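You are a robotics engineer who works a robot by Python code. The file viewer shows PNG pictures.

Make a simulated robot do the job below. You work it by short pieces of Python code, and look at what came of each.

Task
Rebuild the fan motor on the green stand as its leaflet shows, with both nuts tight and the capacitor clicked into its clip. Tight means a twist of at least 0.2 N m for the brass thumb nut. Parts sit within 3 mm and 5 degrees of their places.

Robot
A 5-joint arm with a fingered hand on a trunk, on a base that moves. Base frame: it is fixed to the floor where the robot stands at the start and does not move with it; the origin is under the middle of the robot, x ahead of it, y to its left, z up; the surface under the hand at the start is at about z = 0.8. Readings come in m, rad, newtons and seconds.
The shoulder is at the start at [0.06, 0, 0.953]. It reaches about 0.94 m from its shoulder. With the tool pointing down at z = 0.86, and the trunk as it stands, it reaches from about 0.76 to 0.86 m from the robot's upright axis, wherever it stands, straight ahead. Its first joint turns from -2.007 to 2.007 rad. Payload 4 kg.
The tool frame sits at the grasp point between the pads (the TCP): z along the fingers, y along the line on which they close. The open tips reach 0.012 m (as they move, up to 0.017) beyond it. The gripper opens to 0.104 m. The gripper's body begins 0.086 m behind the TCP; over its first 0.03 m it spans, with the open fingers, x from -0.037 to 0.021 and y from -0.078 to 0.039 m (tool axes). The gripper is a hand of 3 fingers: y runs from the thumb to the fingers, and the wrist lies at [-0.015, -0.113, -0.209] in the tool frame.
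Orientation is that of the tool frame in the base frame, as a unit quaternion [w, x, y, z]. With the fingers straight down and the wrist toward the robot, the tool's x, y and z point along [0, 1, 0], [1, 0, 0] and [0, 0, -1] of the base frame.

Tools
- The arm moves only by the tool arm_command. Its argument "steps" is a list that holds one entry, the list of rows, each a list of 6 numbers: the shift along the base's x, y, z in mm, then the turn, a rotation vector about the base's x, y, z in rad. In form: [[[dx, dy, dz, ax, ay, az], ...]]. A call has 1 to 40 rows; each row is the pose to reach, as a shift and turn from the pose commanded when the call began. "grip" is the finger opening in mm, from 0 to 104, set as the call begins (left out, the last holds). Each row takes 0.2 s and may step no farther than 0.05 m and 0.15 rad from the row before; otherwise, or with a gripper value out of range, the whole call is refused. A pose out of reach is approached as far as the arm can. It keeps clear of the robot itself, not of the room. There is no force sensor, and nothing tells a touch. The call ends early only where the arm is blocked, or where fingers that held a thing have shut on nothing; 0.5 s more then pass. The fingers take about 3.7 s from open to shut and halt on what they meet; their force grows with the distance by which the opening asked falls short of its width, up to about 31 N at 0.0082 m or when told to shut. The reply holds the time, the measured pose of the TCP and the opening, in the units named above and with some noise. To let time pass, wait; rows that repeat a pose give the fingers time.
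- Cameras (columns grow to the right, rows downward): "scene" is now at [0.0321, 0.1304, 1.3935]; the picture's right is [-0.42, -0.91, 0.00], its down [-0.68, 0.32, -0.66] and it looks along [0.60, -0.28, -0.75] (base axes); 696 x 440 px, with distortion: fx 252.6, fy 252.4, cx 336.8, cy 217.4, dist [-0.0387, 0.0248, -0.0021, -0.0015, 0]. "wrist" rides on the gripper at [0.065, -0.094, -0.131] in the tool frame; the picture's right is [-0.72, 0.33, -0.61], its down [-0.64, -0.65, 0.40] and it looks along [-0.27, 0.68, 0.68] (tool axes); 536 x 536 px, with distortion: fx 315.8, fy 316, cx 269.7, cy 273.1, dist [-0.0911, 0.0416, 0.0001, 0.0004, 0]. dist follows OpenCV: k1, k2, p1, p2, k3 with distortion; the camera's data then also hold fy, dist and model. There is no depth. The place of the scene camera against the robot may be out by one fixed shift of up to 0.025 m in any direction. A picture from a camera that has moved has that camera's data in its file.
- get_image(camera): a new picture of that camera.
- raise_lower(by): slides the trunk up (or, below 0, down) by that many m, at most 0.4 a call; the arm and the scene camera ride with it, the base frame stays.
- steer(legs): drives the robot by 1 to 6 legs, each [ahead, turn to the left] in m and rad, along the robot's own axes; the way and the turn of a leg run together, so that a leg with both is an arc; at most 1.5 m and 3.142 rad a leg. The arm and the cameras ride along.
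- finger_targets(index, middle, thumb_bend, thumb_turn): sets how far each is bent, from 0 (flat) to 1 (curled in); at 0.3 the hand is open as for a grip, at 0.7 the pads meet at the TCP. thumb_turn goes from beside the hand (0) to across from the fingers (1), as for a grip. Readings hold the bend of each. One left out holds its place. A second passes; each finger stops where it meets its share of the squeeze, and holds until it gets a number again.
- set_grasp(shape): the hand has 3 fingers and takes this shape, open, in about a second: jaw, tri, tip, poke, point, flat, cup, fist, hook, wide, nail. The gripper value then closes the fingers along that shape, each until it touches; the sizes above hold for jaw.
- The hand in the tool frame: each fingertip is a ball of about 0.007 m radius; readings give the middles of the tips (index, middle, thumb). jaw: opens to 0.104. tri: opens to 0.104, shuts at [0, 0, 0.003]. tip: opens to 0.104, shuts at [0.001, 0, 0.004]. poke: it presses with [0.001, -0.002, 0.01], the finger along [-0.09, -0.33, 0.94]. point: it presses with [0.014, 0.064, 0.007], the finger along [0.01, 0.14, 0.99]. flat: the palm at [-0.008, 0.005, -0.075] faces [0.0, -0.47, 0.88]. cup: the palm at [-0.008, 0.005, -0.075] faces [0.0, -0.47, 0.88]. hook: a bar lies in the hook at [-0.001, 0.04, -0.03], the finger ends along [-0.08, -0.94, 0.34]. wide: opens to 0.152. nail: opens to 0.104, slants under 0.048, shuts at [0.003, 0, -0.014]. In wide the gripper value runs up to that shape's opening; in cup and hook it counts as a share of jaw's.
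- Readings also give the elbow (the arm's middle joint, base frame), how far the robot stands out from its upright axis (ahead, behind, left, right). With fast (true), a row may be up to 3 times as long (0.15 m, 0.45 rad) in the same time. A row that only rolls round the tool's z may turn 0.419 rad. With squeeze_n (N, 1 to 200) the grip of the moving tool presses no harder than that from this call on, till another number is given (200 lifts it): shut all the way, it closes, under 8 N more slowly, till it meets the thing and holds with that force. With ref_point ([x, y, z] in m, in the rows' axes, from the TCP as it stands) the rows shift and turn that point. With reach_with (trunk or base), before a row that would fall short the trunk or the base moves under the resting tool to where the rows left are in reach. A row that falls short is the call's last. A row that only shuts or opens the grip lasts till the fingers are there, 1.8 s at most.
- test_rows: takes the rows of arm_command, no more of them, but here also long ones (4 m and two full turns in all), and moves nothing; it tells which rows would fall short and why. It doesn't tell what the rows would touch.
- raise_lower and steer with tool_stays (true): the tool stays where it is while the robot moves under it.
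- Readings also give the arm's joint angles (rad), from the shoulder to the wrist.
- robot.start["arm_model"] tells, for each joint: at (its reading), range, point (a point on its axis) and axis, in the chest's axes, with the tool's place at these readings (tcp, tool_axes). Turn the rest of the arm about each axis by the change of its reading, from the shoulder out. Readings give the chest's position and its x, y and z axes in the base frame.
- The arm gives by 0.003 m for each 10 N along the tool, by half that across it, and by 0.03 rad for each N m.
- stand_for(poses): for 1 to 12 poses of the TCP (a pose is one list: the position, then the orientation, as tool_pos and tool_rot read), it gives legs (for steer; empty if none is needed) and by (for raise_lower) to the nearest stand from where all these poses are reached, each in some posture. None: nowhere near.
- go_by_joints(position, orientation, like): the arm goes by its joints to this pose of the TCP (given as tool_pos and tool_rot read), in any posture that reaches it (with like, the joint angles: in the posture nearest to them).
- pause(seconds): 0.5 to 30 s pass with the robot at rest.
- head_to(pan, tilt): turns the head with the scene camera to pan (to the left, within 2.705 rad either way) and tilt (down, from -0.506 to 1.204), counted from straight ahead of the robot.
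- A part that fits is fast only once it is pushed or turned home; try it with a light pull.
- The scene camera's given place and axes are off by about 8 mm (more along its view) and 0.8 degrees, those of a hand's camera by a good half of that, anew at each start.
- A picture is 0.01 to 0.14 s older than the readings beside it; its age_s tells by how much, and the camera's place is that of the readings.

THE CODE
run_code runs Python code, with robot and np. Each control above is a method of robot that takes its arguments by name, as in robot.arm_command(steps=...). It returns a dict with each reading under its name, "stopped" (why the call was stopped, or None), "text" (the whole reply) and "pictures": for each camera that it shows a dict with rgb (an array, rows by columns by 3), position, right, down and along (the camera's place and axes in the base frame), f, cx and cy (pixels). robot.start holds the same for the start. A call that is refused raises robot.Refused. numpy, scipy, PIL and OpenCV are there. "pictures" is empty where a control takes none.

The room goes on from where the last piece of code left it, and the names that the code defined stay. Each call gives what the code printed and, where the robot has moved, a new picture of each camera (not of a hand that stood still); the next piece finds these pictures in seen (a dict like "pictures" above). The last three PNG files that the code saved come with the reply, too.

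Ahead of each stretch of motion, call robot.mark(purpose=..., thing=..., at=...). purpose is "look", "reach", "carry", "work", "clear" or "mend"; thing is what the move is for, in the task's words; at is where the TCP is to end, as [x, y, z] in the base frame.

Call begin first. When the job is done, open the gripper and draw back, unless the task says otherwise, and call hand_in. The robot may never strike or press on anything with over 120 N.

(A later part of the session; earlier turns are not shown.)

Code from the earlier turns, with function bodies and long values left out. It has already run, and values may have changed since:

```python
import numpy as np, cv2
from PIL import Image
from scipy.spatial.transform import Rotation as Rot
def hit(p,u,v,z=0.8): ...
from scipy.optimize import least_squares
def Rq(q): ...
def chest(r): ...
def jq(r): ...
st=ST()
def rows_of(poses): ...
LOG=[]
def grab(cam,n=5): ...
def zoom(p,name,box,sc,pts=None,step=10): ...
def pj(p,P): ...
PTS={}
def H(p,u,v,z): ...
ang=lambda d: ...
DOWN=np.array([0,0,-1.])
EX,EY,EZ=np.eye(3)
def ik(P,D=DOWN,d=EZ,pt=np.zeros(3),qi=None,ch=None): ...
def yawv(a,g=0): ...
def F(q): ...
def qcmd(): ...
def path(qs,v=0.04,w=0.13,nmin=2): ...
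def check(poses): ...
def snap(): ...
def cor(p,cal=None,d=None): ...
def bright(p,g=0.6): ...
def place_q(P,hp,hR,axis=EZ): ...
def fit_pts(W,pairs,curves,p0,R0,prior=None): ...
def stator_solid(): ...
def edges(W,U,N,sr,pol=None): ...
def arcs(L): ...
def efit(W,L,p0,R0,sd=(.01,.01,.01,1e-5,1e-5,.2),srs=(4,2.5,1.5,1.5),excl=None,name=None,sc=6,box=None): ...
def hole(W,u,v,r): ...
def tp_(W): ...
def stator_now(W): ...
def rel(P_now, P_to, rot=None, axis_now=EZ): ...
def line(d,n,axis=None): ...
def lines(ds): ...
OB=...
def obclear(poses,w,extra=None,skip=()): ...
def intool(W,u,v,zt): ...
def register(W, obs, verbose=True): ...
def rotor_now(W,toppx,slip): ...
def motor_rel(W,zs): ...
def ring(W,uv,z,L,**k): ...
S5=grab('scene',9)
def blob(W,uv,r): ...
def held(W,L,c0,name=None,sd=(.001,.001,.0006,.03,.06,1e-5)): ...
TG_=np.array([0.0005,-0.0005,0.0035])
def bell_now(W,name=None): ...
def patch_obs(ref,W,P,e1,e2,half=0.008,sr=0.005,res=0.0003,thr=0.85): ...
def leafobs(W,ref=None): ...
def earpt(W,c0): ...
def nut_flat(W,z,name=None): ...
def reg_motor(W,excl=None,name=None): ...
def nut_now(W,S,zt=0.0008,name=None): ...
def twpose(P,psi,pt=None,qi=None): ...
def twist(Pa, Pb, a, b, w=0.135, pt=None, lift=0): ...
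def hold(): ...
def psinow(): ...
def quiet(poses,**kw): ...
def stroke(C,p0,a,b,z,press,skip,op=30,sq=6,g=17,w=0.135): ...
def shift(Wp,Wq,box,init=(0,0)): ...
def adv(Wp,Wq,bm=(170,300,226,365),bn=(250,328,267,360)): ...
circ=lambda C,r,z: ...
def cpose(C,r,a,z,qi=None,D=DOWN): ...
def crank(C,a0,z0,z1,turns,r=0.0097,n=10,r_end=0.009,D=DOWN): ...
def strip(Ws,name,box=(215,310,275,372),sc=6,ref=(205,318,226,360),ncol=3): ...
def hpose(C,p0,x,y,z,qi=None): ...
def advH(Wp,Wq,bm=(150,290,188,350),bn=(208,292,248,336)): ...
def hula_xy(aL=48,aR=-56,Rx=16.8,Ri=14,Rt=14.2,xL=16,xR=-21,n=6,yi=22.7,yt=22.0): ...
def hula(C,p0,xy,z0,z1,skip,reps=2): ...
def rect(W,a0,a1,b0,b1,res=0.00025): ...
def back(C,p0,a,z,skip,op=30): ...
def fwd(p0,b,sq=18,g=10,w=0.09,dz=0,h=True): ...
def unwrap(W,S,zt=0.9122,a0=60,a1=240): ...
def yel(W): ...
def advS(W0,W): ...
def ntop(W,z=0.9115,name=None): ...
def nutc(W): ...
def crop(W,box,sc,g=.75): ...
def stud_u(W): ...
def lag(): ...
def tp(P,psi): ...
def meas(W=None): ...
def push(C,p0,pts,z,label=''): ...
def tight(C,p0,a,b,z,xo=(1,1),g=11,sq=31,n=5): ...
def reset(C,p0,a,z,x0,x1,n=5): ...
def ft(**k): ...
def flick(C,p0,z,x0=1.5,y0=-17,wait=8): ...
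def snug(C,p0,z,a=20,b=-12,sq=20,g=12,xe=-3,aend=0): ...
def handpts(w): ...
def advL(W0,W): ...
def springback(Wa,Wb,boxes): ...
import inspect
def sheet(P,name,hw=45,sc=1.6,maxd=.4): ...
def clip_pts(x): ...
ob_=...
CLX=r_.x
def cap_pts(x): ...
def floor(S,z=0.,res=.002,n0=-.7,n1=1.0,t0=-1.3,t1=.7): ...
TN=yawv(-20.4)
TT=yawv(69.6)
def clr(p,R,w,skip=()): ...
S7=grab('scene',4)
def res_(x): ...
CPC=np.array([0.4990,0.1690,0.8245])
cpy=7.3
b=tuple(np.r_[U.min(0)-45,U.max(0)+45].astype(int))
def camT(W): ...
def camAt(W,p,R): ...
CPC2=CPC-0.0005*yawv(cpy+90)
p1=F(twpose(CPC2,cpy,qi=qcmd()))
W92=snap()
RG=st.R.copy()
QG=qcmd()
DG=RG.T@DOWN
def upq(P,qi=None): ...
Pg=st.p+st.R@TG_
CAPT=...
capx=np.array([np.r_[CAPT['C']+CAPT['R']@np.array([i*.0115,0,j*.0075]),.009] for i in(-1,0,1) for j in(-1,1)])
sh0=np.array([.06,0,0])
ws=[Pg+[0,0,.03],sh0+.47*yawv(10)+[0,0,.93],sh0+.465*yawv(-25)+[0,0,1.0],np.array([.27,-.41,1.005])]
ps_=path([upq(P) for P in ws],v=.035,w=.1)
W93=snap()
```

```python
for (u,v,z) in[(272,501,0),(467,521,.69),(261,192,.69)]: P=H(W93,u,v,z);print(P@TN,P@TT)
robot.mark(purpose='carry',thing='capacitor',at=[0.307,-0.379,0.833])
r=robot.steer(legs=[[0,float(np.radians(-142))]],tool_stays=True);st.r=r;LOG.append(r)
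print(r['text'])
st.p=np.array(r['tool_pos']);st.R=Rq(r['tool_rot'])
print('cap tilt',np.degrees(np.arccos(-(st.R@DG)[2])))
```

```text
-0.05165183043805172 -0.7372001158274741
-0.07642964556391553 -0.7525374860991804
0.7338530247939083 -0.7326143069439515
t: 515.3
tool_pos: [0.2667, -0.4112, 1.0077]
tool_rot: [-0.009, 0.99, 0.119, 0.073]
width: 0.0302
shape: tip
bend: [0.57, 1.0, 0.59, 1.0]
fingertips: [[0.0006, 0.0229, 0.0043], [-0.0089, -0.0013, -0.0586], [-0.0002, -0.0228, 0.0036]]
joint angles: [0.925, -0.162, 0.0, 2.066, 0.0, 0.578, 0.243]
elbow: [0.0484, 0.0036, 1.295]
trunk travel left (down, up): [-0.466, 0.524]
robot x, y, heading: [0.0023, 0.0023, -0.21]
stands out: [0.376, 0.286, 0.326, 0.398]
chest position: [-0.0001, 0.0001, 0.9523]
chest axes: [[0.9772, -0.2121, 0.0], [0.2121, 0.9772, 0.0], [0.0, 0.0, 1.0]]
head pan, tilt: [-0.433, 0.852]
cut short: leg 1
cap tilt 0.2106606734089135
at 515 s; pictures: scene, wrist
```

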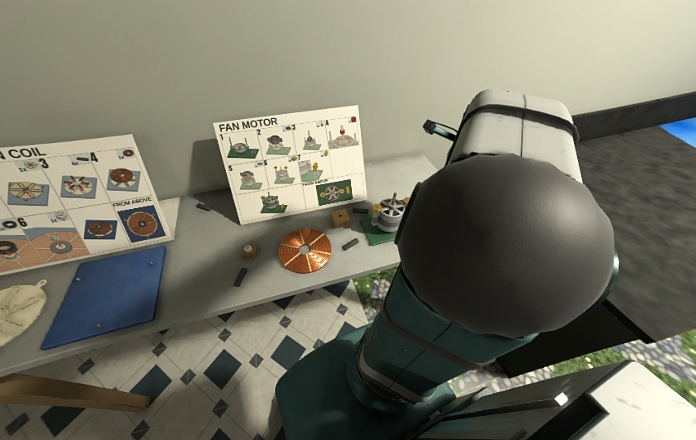

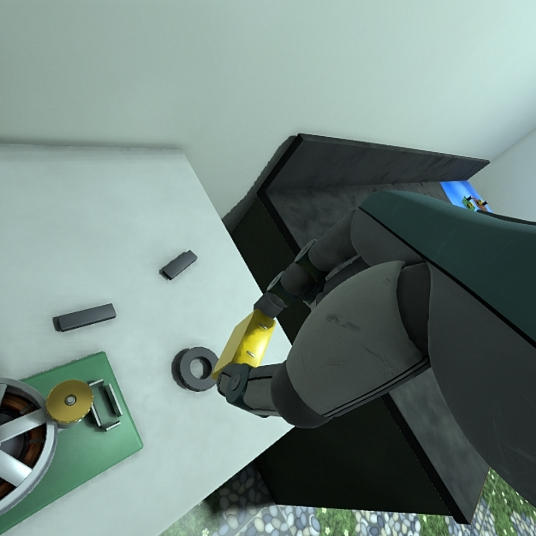

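```python
def sync():
    q=jq(st.r);st.p,st.R=F(q);print('fk-read mm',np.round((st.p-np.array(st.r['tool_pos']))*1e3,1),np.round(Rot.from_matrix(st.R@Rq(st.r['tool_rot']).T).as_rotvec()*1e3,1));return q
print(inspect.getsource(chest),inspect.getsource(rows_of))
q_=sync();print(q_)
t=robot.test_rows(steps=[[[0,0,0,0,0,0]]]);print(t['text'],t.keys())
print(st.p+np.array(st.r['fingertips'])@st.R.T)
ch=chest(st.r);shp=ch[0]+ch[1]@np.array([.06,0,0]);hd=ang(ch[1][:,0]);print(shp,hd)
qe=upq(np.r_[shp[:2],1.005]+.485*yawv(hd+78));print(np.round(qe,3))
qm=(q_+qe)/2;qm[1:]=q_[1:]
ps_=path([qm,qe],v=.04,w=.1);obclear(ps_,31,capx);check(ps_)
```

```text
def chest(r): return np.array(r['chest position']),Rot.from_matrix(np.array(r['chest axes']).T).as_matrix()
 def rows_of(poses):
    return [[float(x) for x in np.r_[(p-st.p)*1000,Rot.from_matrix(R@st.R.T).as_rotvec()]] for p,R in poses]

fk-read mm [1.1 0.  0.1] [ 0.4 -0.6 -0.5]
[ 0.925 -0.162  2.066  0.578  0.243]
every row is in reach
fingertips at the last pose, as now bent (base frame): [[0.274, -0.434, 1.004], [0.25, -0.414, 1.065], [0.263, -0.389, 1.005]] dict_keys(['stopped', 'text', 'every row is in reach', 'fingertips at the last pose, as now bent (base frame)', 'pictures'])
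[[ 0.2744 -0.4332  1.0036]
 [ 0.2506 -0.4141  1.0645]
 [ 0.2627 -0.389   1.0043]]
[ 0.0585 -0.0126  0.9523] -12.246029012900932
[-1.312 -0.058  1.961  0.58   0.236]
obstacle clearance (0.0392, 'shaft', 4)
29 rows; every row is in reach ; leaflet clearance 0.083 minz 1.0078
at 515 s; pictures: scene, wrist
```

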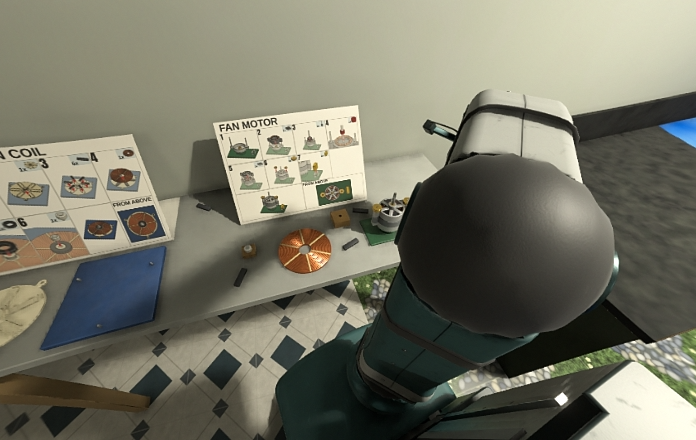

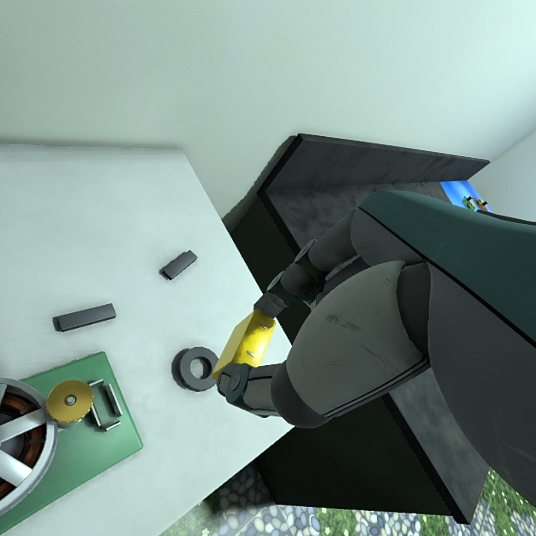

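```python
robot.mark(purpose='carry',thing='capacitor',at=[0.307,-0.379,0.833])
quiet(ps_)
assert st.r['width']>.027
W94=snap();S8=grab('scene',3)
hd=ang(chest(st.r)[1][:,0])
r=robot.steer(legs=[[0,float(np.radians(-143-hd))]]);st.r=r;LOG.append(r)
print(r['text']);sync()
W95=snap();S9=grab('scene',3)
zoom(bright(W95,.8),'a.png',b,5)
Image.fromarray(floor(S9)).save('b.png')
```

```text
t 521.5 d [ 0.3  0.  -1.2] rot [-0.4  0.3  1.1] w 0.0302 tips [0.0006, 0.0229, 0.0043] [-0.0002, -0.0228, 0.0036] [0.57, 1.0, 0.59, 1.0]
pic 83 true-cmd mm [ 0.8696  0.73   -0.2817] rot [-0.0008 -0.0001 -0.0012]
t: 527.1
tool_pos: [0.1505, -0.4795, 1.0079]
tool_rot: [-0.007, 0.993, 0.093, 0.072]
width: 0.0302
shape: tip
bend: [0.57, 1.0, 0.59, 1.0]
fingertips: [[0.0006, 0.0229, 0.0043], [-0.0089, -0.0013, -0.0586], [-0.0002, -0.0228, 0.0036]]
joint angles: [-1.312, -0.058, 0.0, 1.962, 0.0, 0.579, 0.236]
elbow: [-0.0419, -0.0527, 1.2907]
trunk travel left (down, up): [-0.466, 0.524]
robot x, y, heading: [-0.0039, 0.0019, -2.513]
stands out: [0.286, 0.286, 0.521, 0.326]
chest position: [-0.0001, 0.0, 0.9523]
chest axes: [[-0.8065, -0.5913, -0.0001], [0.5913, -0.8065, -0.0002], [0.0, -0.0002, 1.0]]
head pan, tilt: [-0.433, 0.852]
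fk-read mm [-0.6  1.3 -0.3] [ 0.2  1.3 -0.7]
pic 84 true-cmd mm [-0.4705 -0.5017  0.9578] rot [-0.0012 -0.0006  0.0001]
at 527 s; pictures: scene, wrist, a.png, b.png
```

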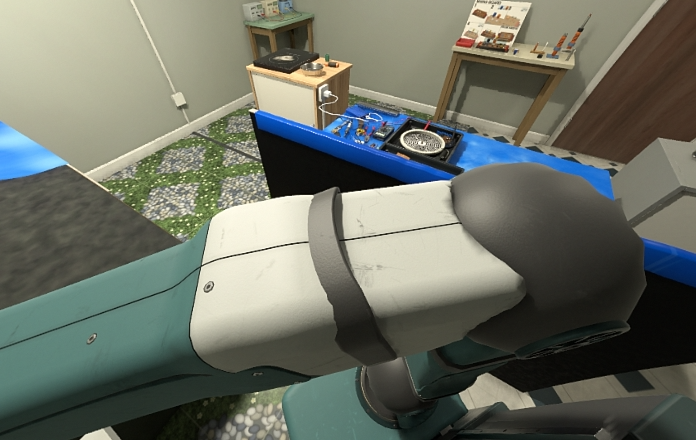

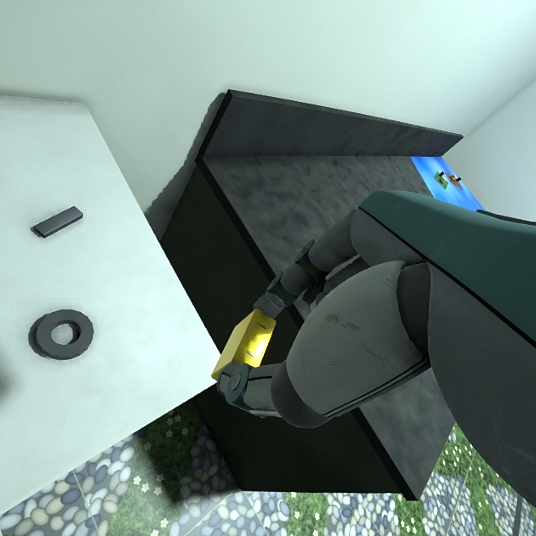

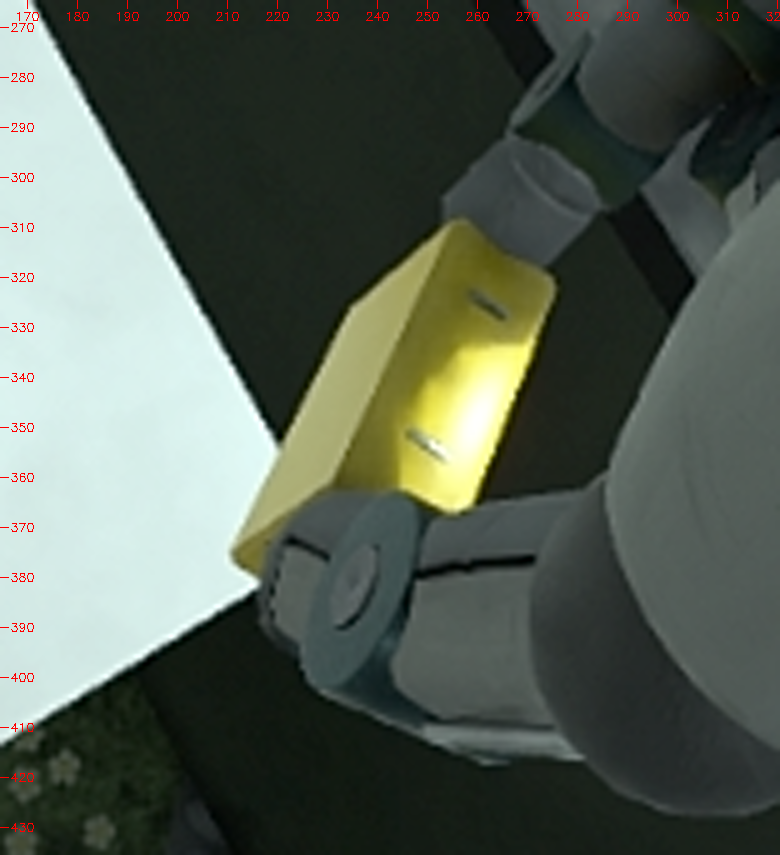

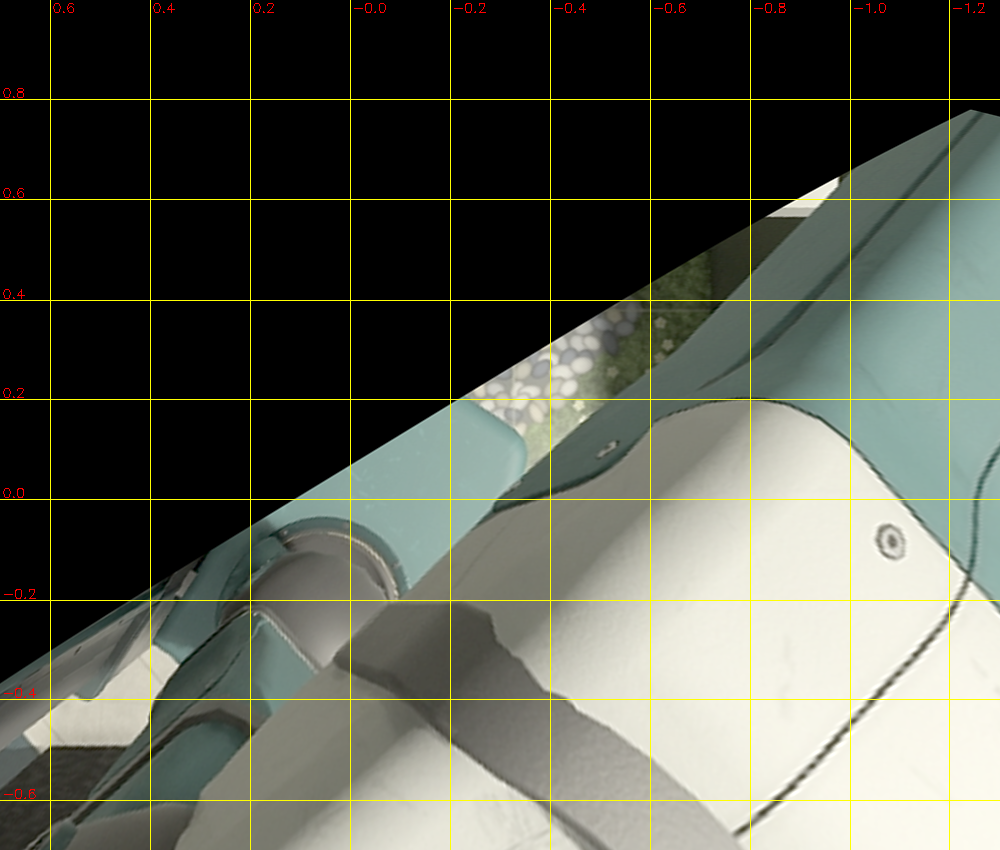

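```python
zoom(bright(S9,.5),'a.png',(200,60,696,440),2.4,step=20)
for u,v in[(530,390),(600,376),(690,360)]: P=H(S9,u,v,0);print('floor',P@TN,P@TT)
for u,v in[(250,109),(350,141),(440,171),(690,250)]: print([(z,round(float(H(S9,u,v,z)@TN),3),round(float(H(S9,u,v,z)@TT),3)) for z in(.7,.8,.85,.9,1.)])
for u,v in[(241,490)]: P=H(W95,u,v,0);print('counter corner',P@TN,P@TT)
print('ring',H(W95,63,333,.808),H(W93,200.5,367.5,.808))
# arc
for rr,hf in((.47,-82),(.48,-84),(.49,-82)):
    az=-np.degrees(QG[0])+(-20.5-7.4);off=ang(Pg-np.array([.06,0,0]))+np.degrees(QG[0])
    shf=np.array([.3069,-.3781,0])-rr*yawv(az+off);cf=shf-.06*yawv(hf-20.4);hd=ang(chest(st.r)[1][:,0])
    print(rr,hf,'centre',cf@TN,cf@TT,'chord dir',ang(cf),'arc end heading rel',2*ang(cf)-hd+20.4,'q1',az-(hf-20.4))
```

```text
floor -0.5212272124872867 0.6286509116627821
floor -0.7664975529701236 0.9066714243096735
floor -1.0880569415558277 1.2569695965224403
[(0.7, -0.9, -1.305), (0.8, -0.759, -1.133), (0.85, -0.688, -1.046), (0.9, -0.618, -0.96), (1.0, -0.477, -0.788)]
[(0.7, -0.917, -0.618), (0.8, -0.773, -0.543), (0.85, -0.702, -0.505), (0.9, -0.63, -0.467), (1.0, -0.487, -0.391)]
[(0.7, -0.924, -0.151), (0.8, -0.78, -0.141), (0.85, -0.707, -0.135), (0.9, -0.635, -0.13), (1.0, -0.491, -0.12)]
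[(0.7, -0.942, 0.691), (0.8, -0.795, 0.583), (0.85, -0.722, 0.529), (0.9, -0.648, 0.475), (1.0, -0.501, 0.367)]
counter corner -0.0538580017677101 -0.7471791018146519
ring [ 0.2652 -0.4708  0.808 ] [ 0.2642 -0.4702  0.808 ]
0.47 -82 centre -0.04592529559440864 -0.2976795488005737 chord dir -119.17031091383701 arc end heading rel -74.18829865232354 q1 92.55165490252469
0.48 -84 centre -0.05357048633720957 -0.29975806545874273 chord dir -120.53249949495036 arc end heading rel -76.91267581455023 q1 94.55165490252469
0.49 -82 centre -0.06537303360309989 -0.3023470413121162 chord dir -122.60059551792796 arc end heading rel -81.04886786050542 q1 92.55165490252469
at 527 s; pictures: a.png
```

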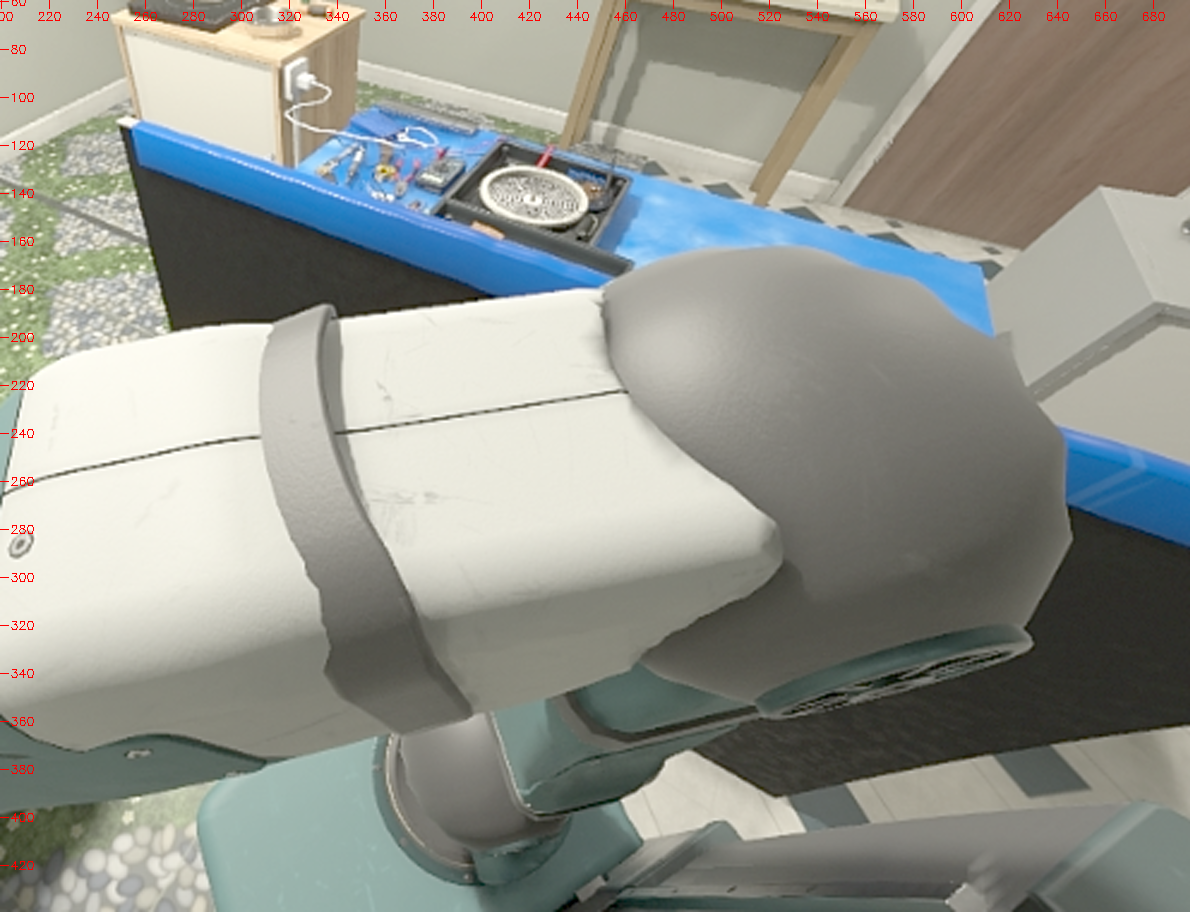

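```python
rr=.48;hf=-78
for i in range(5):
    shf=np.array([.3069,-.3781,0])-rr*yawv(az+off);cf=shf-.06*yawv(hf-20.4);hf=2*ang(cf)-hd+20.4
dth=np.radians(hf-20.4-hd);Ln=np.linalg.norm(cf)*(dth/2)/np.sin(dth/2);print(cf,cf@TN,cf@TT,hf,Ln,dth)
robot.mark(purpose='carry',thing='capacitor',at=[0.307,-0.379,0.833])
r=robot.steer(legs=[[float(Ln),float(dth)]]);st.r=r;LOG.append(r)
print(r['text']);sync()
W96=snap();S10=grab('scene',3)
U=pj(cor(W96),np.array(list(clip_pts(CLX).values())+[[0.3505,-0.2615,0.9122],[0.3177,-0.3492,0.9122],PTS['gFR'],PTS['gBR']]))
print(U)
zoom(bright(W96,.8),'a.png',(0,236,300,536),4,U,step=20)
```

```text
[-0.16   -0.2612  0.    ] -0.058936315180726936 -0.3005688003443843 -78.83558407393875 0.31413451879771304 0.7769636695709365
t: 529.6
tool_pos: [0.2796, -0.4988, 1.0084]
tool_rot: [-0.033, 0.885, 0.461, 0.063]
width: 0.0302
shape: tip
bend: [0.57, 1.0, 0.59, 1.0]
fingertips: [[0.0006, 0.0229, 0.0043], [-0.0089, -0.0013, -0.0586], [-0.0002, -0.0228, 0.0036]]
joint angles: [-1.312, -0.058, 0.0, 1.962, 0.0, 0.578, 0.236]
elbow: [-0.1558, -0.327, 1.2938]
trunk travel left (down, up): [-0.466, 0.524]
robot x, y, heading: [-0.1601, -0.2614, -1.732]
stands out: [0.286, 0.286, 0.521, 0.326]
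chest position: [-0.1615, -0.2614, 0.9531]
chest axes: [[-0.1639, -0.9865, 0.0004], [0.9865, -0.1639, -0.0001], [0.0002, 0.0003, 1.0]]
head pan, tilt: [-0.433, 0.852]
fk-read mm [ 0.4 -0.   0.2] [ 0.5 -1.1 -0.9]
pic 85 true-cmd mm [ 1.0793 -0.2907 -0.2526] rot [-0.0003 -0.0013 -0.0016]
[[   4.802   367.6586]
 [ -20.4425  405.9143]
 [  30.1047  374.445 ]
 [   8.2136  411.8818]
 [  13.6493  362.5127]
 [  29.2708  366.8461]
 [ -20.1528  414.8412]
 [  -1.614   418.452 ]
 [   8.8943  414.5211]
 [ -17.8804  418.6363]
 [  14.507   367.8064]
 [-582.0527  268.6286]
 [ -75.5335  337.7254]
 [  -3.7732  465.2205]
 [  61.7235  345.2896]]
at 530 s; pictures: scene, wrist, a.png
```

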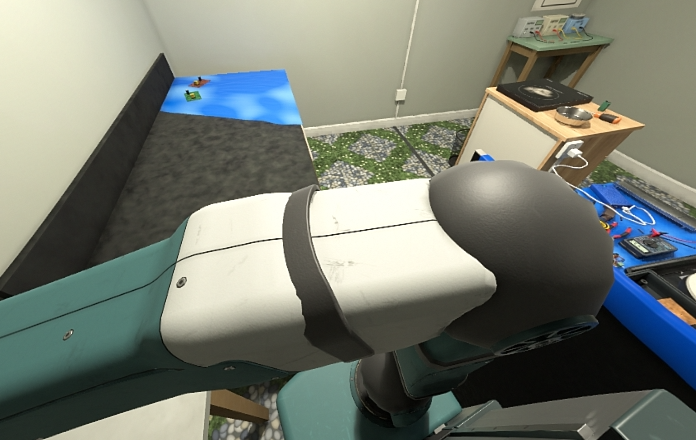

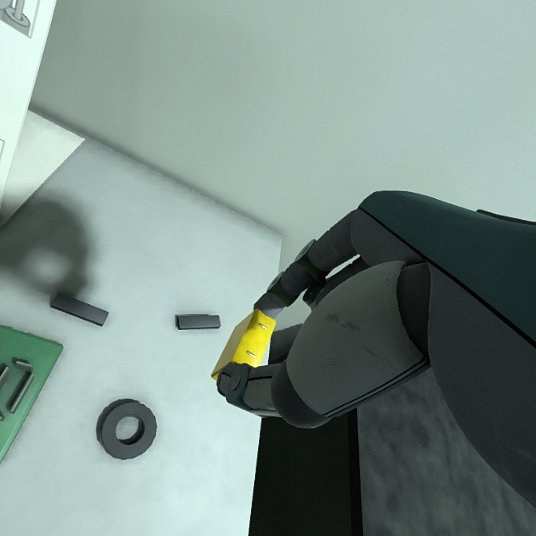

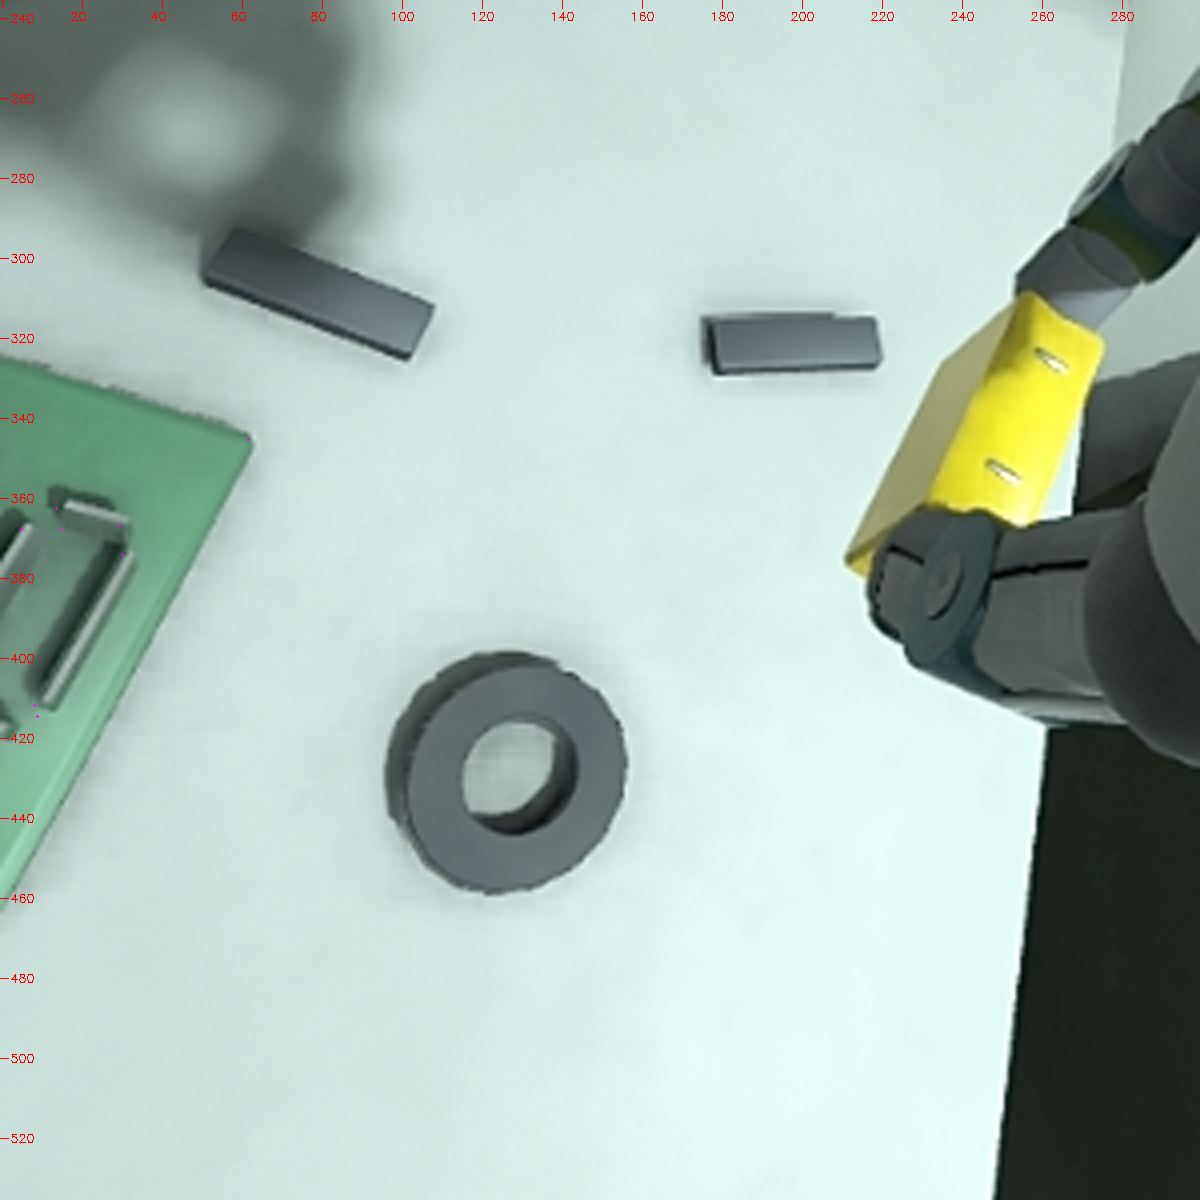

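```python
CH2=chest(st.r);CHS=[CH2]
c_=camAt(W92,Pg-RG@TG_+[0,0,.0008],RG);a_=hit(c_,262.2,325.7,.8302);b_=hit(c_,250.4,353.8,.8302);m_=(a_+b_)/2;print(m_,ang(a_-b_),np.linalg.norm(a_-b_))
CAPT={'C':RG.T@(np.r_[m_[:2],.8157]-(Pg-RG@TG_+[0,0,.0008])),'R':RG.T@Rot.from_euler('z',7.6,degrees=True).as_matrix()}
CB=CAPT['C']+CAPT['R']@np.array([0,0,-.014]);print(CAPT['C'],CB)
CL=np.array([.3070,-.3786,.8217])
def capq(dn=0,dt=0,dz=0): return ik(CL+1e-3*(dn*TN+dt*TT+dz*EZ),DOWN,DG,CB,qi=qcmd())
q_=capq();print(np.round(q_,3),'cap yaw',ang(F(q_)[1]@CAPT['R'][:,0]))
ps_=path([capq(0,-40,85),capq(0,-4,30)],v=.025)
obclear(ps_,31,capx);assert check(ps_)
robot.mark(purpose='carry',thing='capacitor',at=[round(float(x),4) for x in F(capq(0,0,-14))[0]])
quiet(ps_);CHS.append(chest(st.r))
W97=snap()
def boxpts(C,R,a=.018,b=.0068,h=.014): return np.array([C+R@np.array([i*a,j*b,k*h]) for i in(-1,1) for j in(-1,1) for k in(-1,1)]+[C+R@np.array([i*.009,0,.0145]) for i in(-1,1)])
U=np.vstack([pj(cor(W97),np.array(list(clip_pts(CLX).values()))),pj(camT(W97),boxpts(CAPT['C'],CAPT['R']))])
zoom(bright(W97,.8),'a.png',(160,290,290,420),8,U)
```

```text
[0.4989 0.1677 0.8302] 7.955599237628256 0.01785379050968096
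[-0.0017 -0.0007  0.0129] [-0.0037 -0.0007  0.0267]
[-1.566  0.154  2.22   0.108  0.236] cap yaw -20.166427664645518
obstacle clearance (0.0117, 'nR', 10)
11 rows; every row is in reach ; leaflet clearance 0.125 minz 0.8787
t 532.3 d [ 0.7  0.1 -0.7] rot [ 2.7 -2.7 -1.1] w 0.0302 tips [0.0006, 0.0229, 0.0043] [-0.0002, -0.0228, 0.0036] [0.57, 1.0, 0.59, 1.0]
pic 86 true-cmd mm [ 0.4692 -0.1321 -0.2517] rot [ 0.0036 -0.0011 -0.0036]
at 532 s; pictures: scene, wrist, a.png
```

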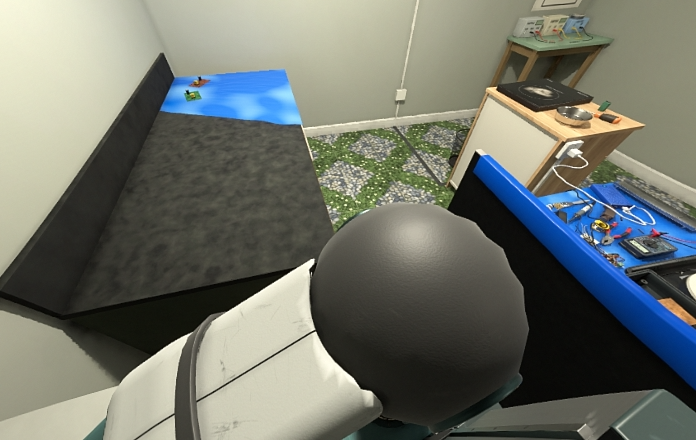

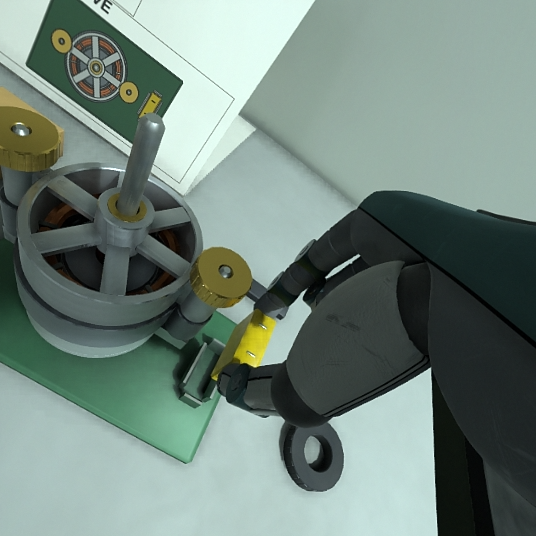

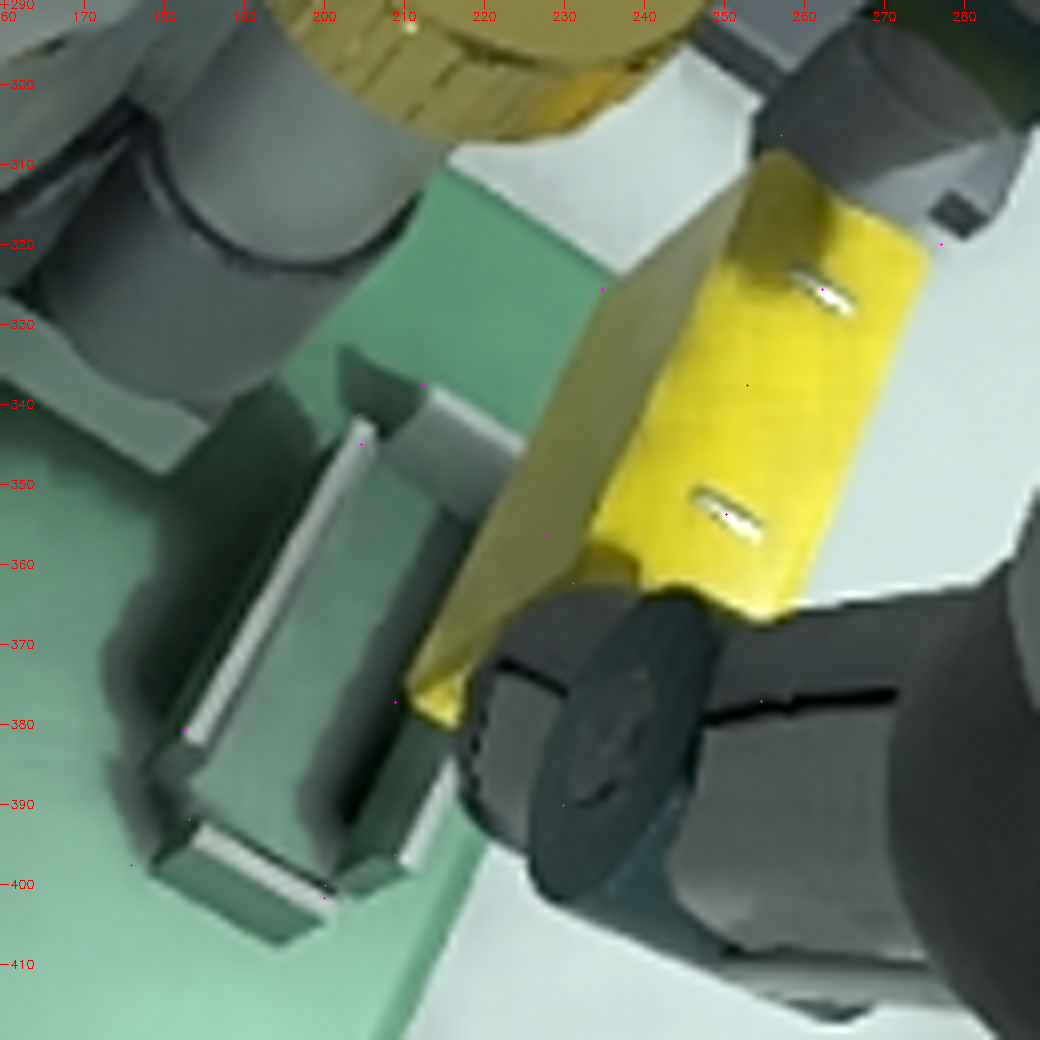

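```python
ob2=[('LF',205.3,342.3),('LN',183.7,382.2),('FL',213,338.2),('NL',184.2,393),('NR',201.3,403.5),('RN',210,398),('NLb',178,398.2)]
c_=camAt(W97,st.p,st.R)
def res_(x):
    cp=clip_pts(x[:9]);return np.r_[np.concatenate([pj(cor(Wv),cp[n])[0]-[u,v] for Wv,n,u,v in ob_])/.5,np.concatenate([pj(c_,cp[n]+x[9:12])[0]-[u,v] for n,u,v in ob2])/.4,x[9:12]/[.005,.005,.0006]]
r_=least_squares(res_,np.r_[CLX,0,0,0],x_scale=[1e-3,1e-3,1]+[1e-3]*9);print(np.round(r_.x,5),np.round(r_.fun[-17:],1))
CLX2=r_.x[:9].copy();CLX2[:2]+=r_.x[9:11];CLX2[[3,8]]+=r_.x[11];print(CLX2)
P_={n:hit(c_,u,v,CLX2[3]) for n,u,v in ob2};print('left wall dir',ang(P_['LF']-P_['LN']),'cap yaw',ang(st.R@CAPT['R'][:,0]))
for n in P_:print(n,np.round([(P_[n]-CL)@TN*1e3,(P_[n]-CL)@TT*1e3],1))
cb=st.p+st.R@CB;print('cap bottom',np.round([(cb-CL)@TN*1e3,(cb-CL)@TT*1e3,(cb-CL)[2]*1e3],1))
for u,v in[(210.2,376.3),(235,326.3)]: X=hit(c_,u,v,cb[2]+.0005);print(np.round([(X-cb)@TN*1e3,(X-cb)@TT*1e3],1))
print(meas(W97)-st.p)
zoom(bright(W97,.7),'a.png',(0,90,270,380),4,step=20)
```

```text
[  0.3067  -0.378  -20.3385   0.8213   0.0205   0.0095   0.015    0.006    0.8085  -0.001   -0.001    0.0002] [ 0.5  0.3  0.2 -0.1  0.7  1.1  0.2  0.2  0.1 -1.  -0.1 -0.8 -1.6  0.5 -0.2 -0.2  0.3]
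[  0.3057  -0.379  -20.3385   0.8214   0.0205   0.0095   0.015    0.006    0.8087]
left wall dir -20.06674832227912 cap yaw -20.6363400060255
LF [13.9  8.8]
LN [-16.1   8.6]
FL [19.6  5.5]
NL [-21.5   5.2]
NR [-21.7  -7. ]
RN [-16.2 -10.4]
NLb [-25.9   7. ]
cap bottom [-0. -4. 30.]
[-17.3   6.6]
[17.4  6.6]
[[ 0.0007  0.0001 -0.0007]
 [ 0.0004  0.0001 -0.0001]
 [ 0.0005 -0.0001 -0.0003]]
at 532 s; pictures: a.png
```

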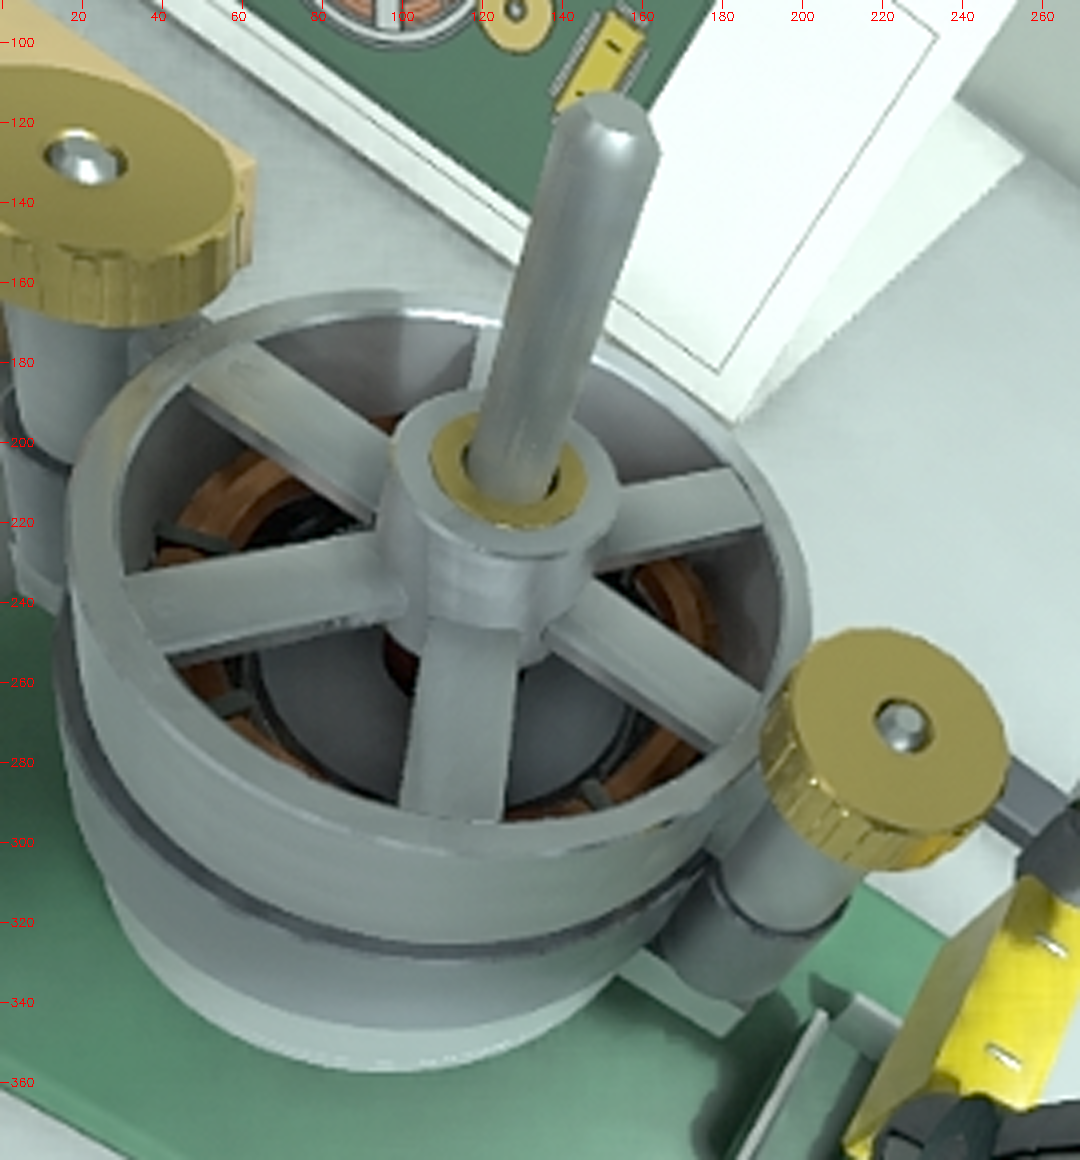

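```python
CL=CL+1e-3*(-1.0*TN-0.8*TT);CL[2]=.8215
ps_=[F(capq(0,dt,dz)) for dt,dz in((-2,25),(-.5,17),(0,10),(0,5),(0,2),(0,-1),(0,-4),(0,-6))]
obclear(ps_,31,capx);assert check(ps_)
robot.mark(purpose='carry',thing='capacitor',at=[round(float(x),4) for x in ps_[-1][0]])
quiet(ps_)
W98=snap()
U=np.vstack([pj(camAt(W98,st.p,st.R),np.array(list(clip_pts(CLX2).values()))),pj(camT(W98),boxpts(CAPT['C'],CAPT['R']))])
zoom(bright(W98,.8),'a.png',(170,280,300,410),8,U)
```

```text
obstacle clearance (0.0085, 'nR', 2)
8 rows; every row is in reach ; leaflet clearance 0.11 minz 0.8425
t 534.2 d [ 0.1 -0.2 -0.2] rot [-0.1 -2.6 -3.6] w 0.0301 tips [0.0006, 0.0229, 0.0043] [-0.0002, -0.0228, 0.0036] [0.57, 1.0, 0.59, 1.0]
pic 87 true-cmd mm [-0.2171  0.8389  1.5697] rot [ 0.0033 -0.0024 -0.0021]
at 534 s; pictures: scene, wrist, a.png
```

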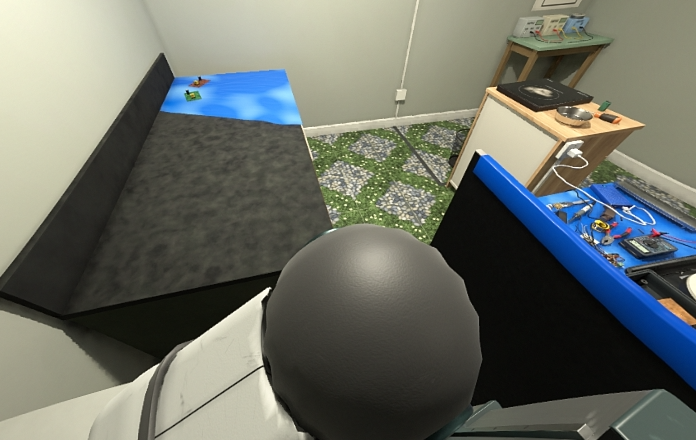

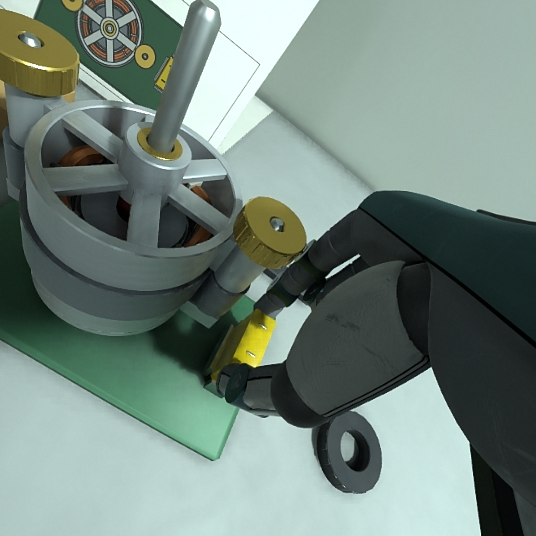

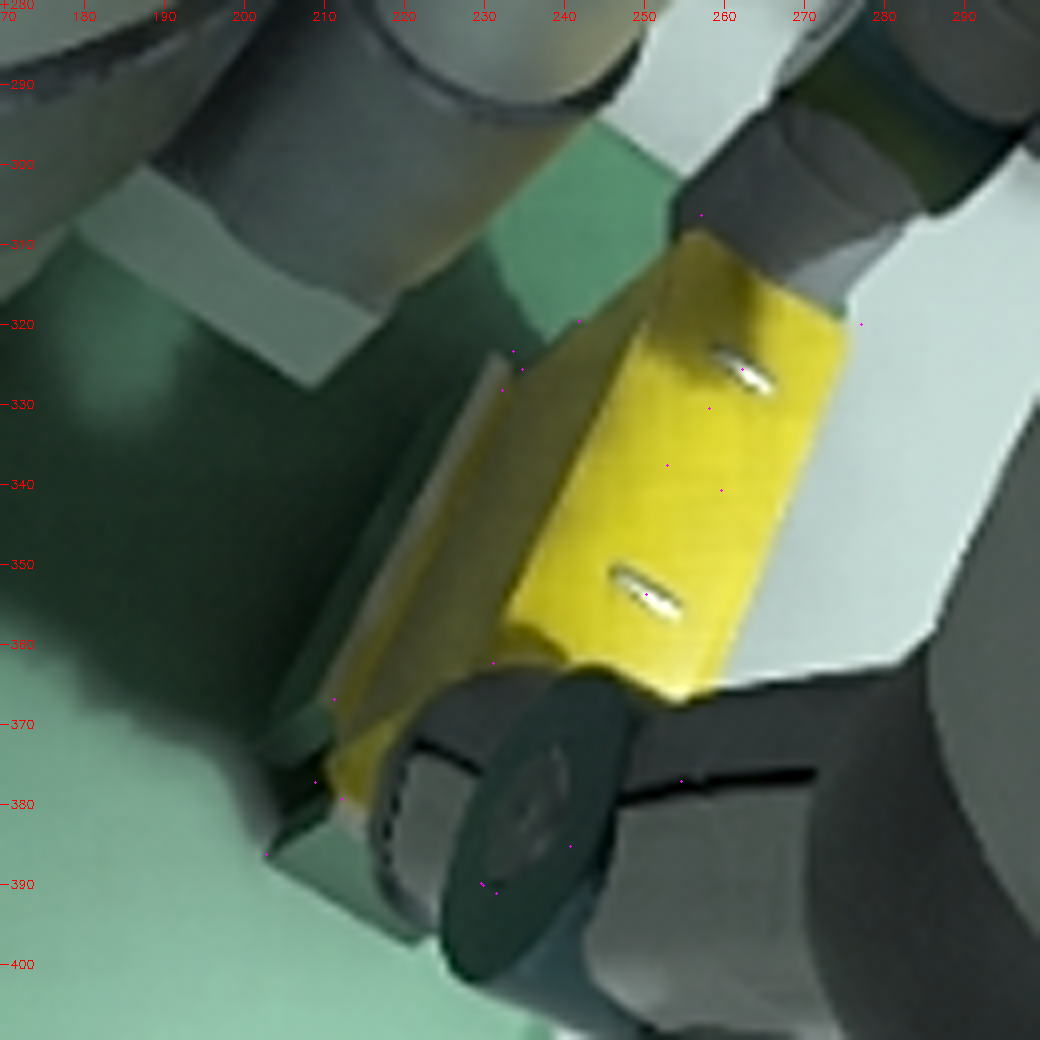

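```python
ps_=[F(capq(0,0,dz)) for dz in(-7,-8.5,-10,-11.5,-13,-14)]
assert check(ps_)
robot.mark(purpose='work',thing='capacitor',at=[round(float(x),4) for x in ps_[-1][0]])
quiet(ps_,grip=18,squeeze_n=14)
W99=snap();print(meas(W99)-st.p)
U=np.vstack([pj(camAt(W99,st.p,st.R),np.array(list(clip_pts(CLX2).values()))),pj(camT(W99),boxpts(CAPT['C'],CAPT['R']))])
zoom(bright(W99,.7),'a.png',(170,280,300,410),8,U)
```

```text
6 rows; every row is in reach ; leaflet clearance 0.108 minz 0.8345
t 535.7 d [-1.3  0.3  2.7] rot [ 2.  -6.1  0.8] w 0.0308 tips [-0.0008, 0.0219, 0.0028] [0.0007, -0.0228, 0.0028] [0.58, 1.0, 0.59, 1.0]
pic 88 true-cmd mm [ 0.5346 -0.6454  5.3043] rot [ 0.0008 -0.0031 -0.0026]
[[-0.0013  0.0003  0.0027]
 [ 0.0016 -0.0001  0.0042]
 [ 0.0005 -0.0006  0.0053]]
at 536 s; pictures: scene, wrist, a.png
```

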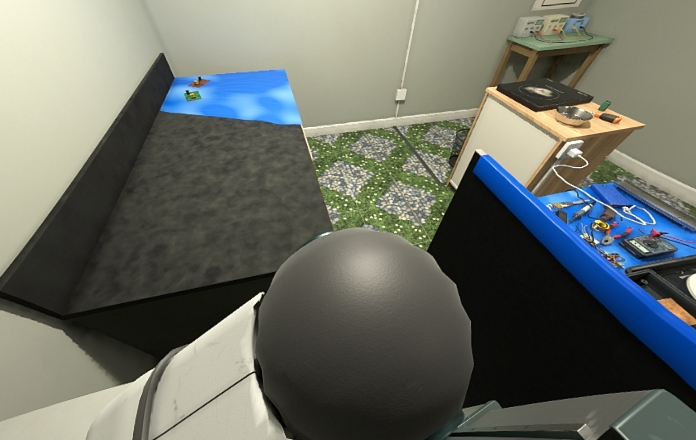

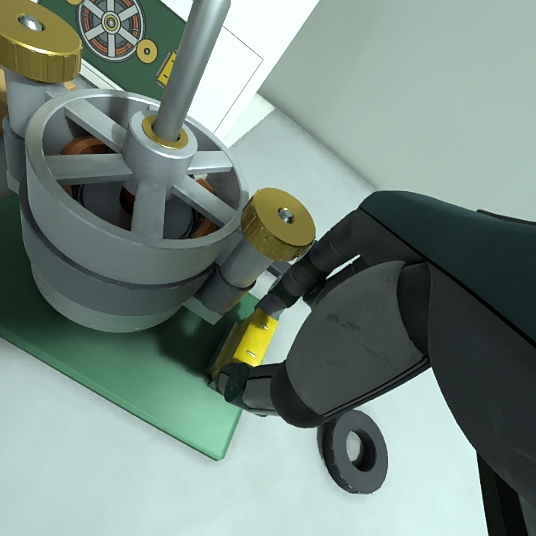

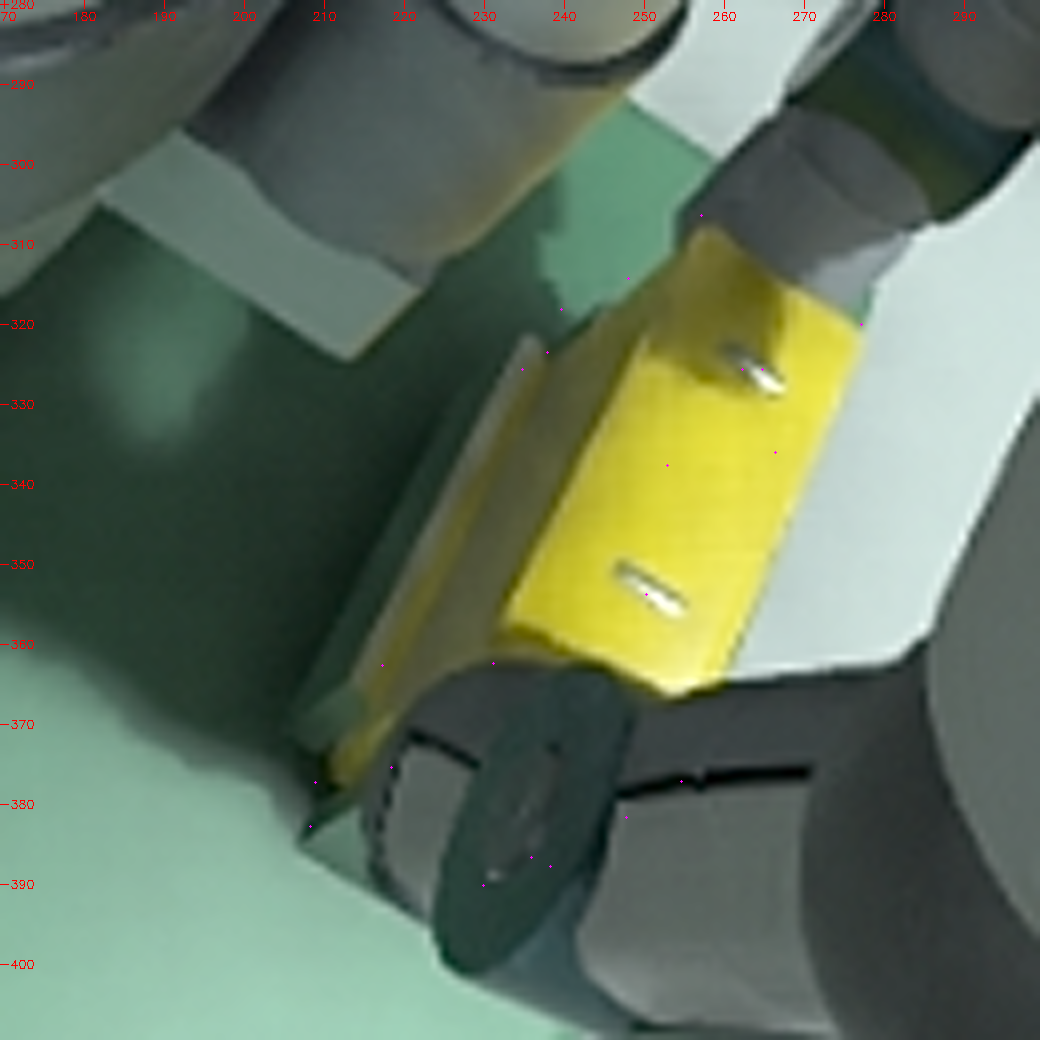

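```python
ps_=[F(capq(0,0,dz)) for dz in(-15.5,-17,-18.5,-19.5)]
assert check(ps_)
robot.mark(purpose='work',thing='capacitor',at=[round(float(x),4) for x in ps_[-1][0]])
quiet(ps_,grip=15,squeeze_n=20)
W100=snap();print(meas(W100)-st.p)
U=np.vstack([pj(camT(W100),boxpts(CAPT['C'],CAPT['R']))])
zoom(bright(W100,.7),'a.png',(170,280,300,410),8,U)
```

```text
4 rows; every row is in reach ; leaflet clearance 0.107 minz 0.829
t 536.7 d [1.5 1.4 4.6] rot [ 2.  -6.1 -0.4] w 0.0305 tips [-0.0011, 0.0201, 0.0034] [0.0, -0.0232, 0.0032] [0.59, 1.0, 0.59, 1.0]
pic 89 true-cmd mm [ 0.9537 -0.0233  5.5034] rot [ 0.0017 -0.0054 -0.0037]
[[ 0.0015  0.0014  0.0046]
 [ 0.0014  0.      0.0059]
 [ 0.001  -0.      0.0055]]
at 537 s; pictures: scene, wrist, a.png
```

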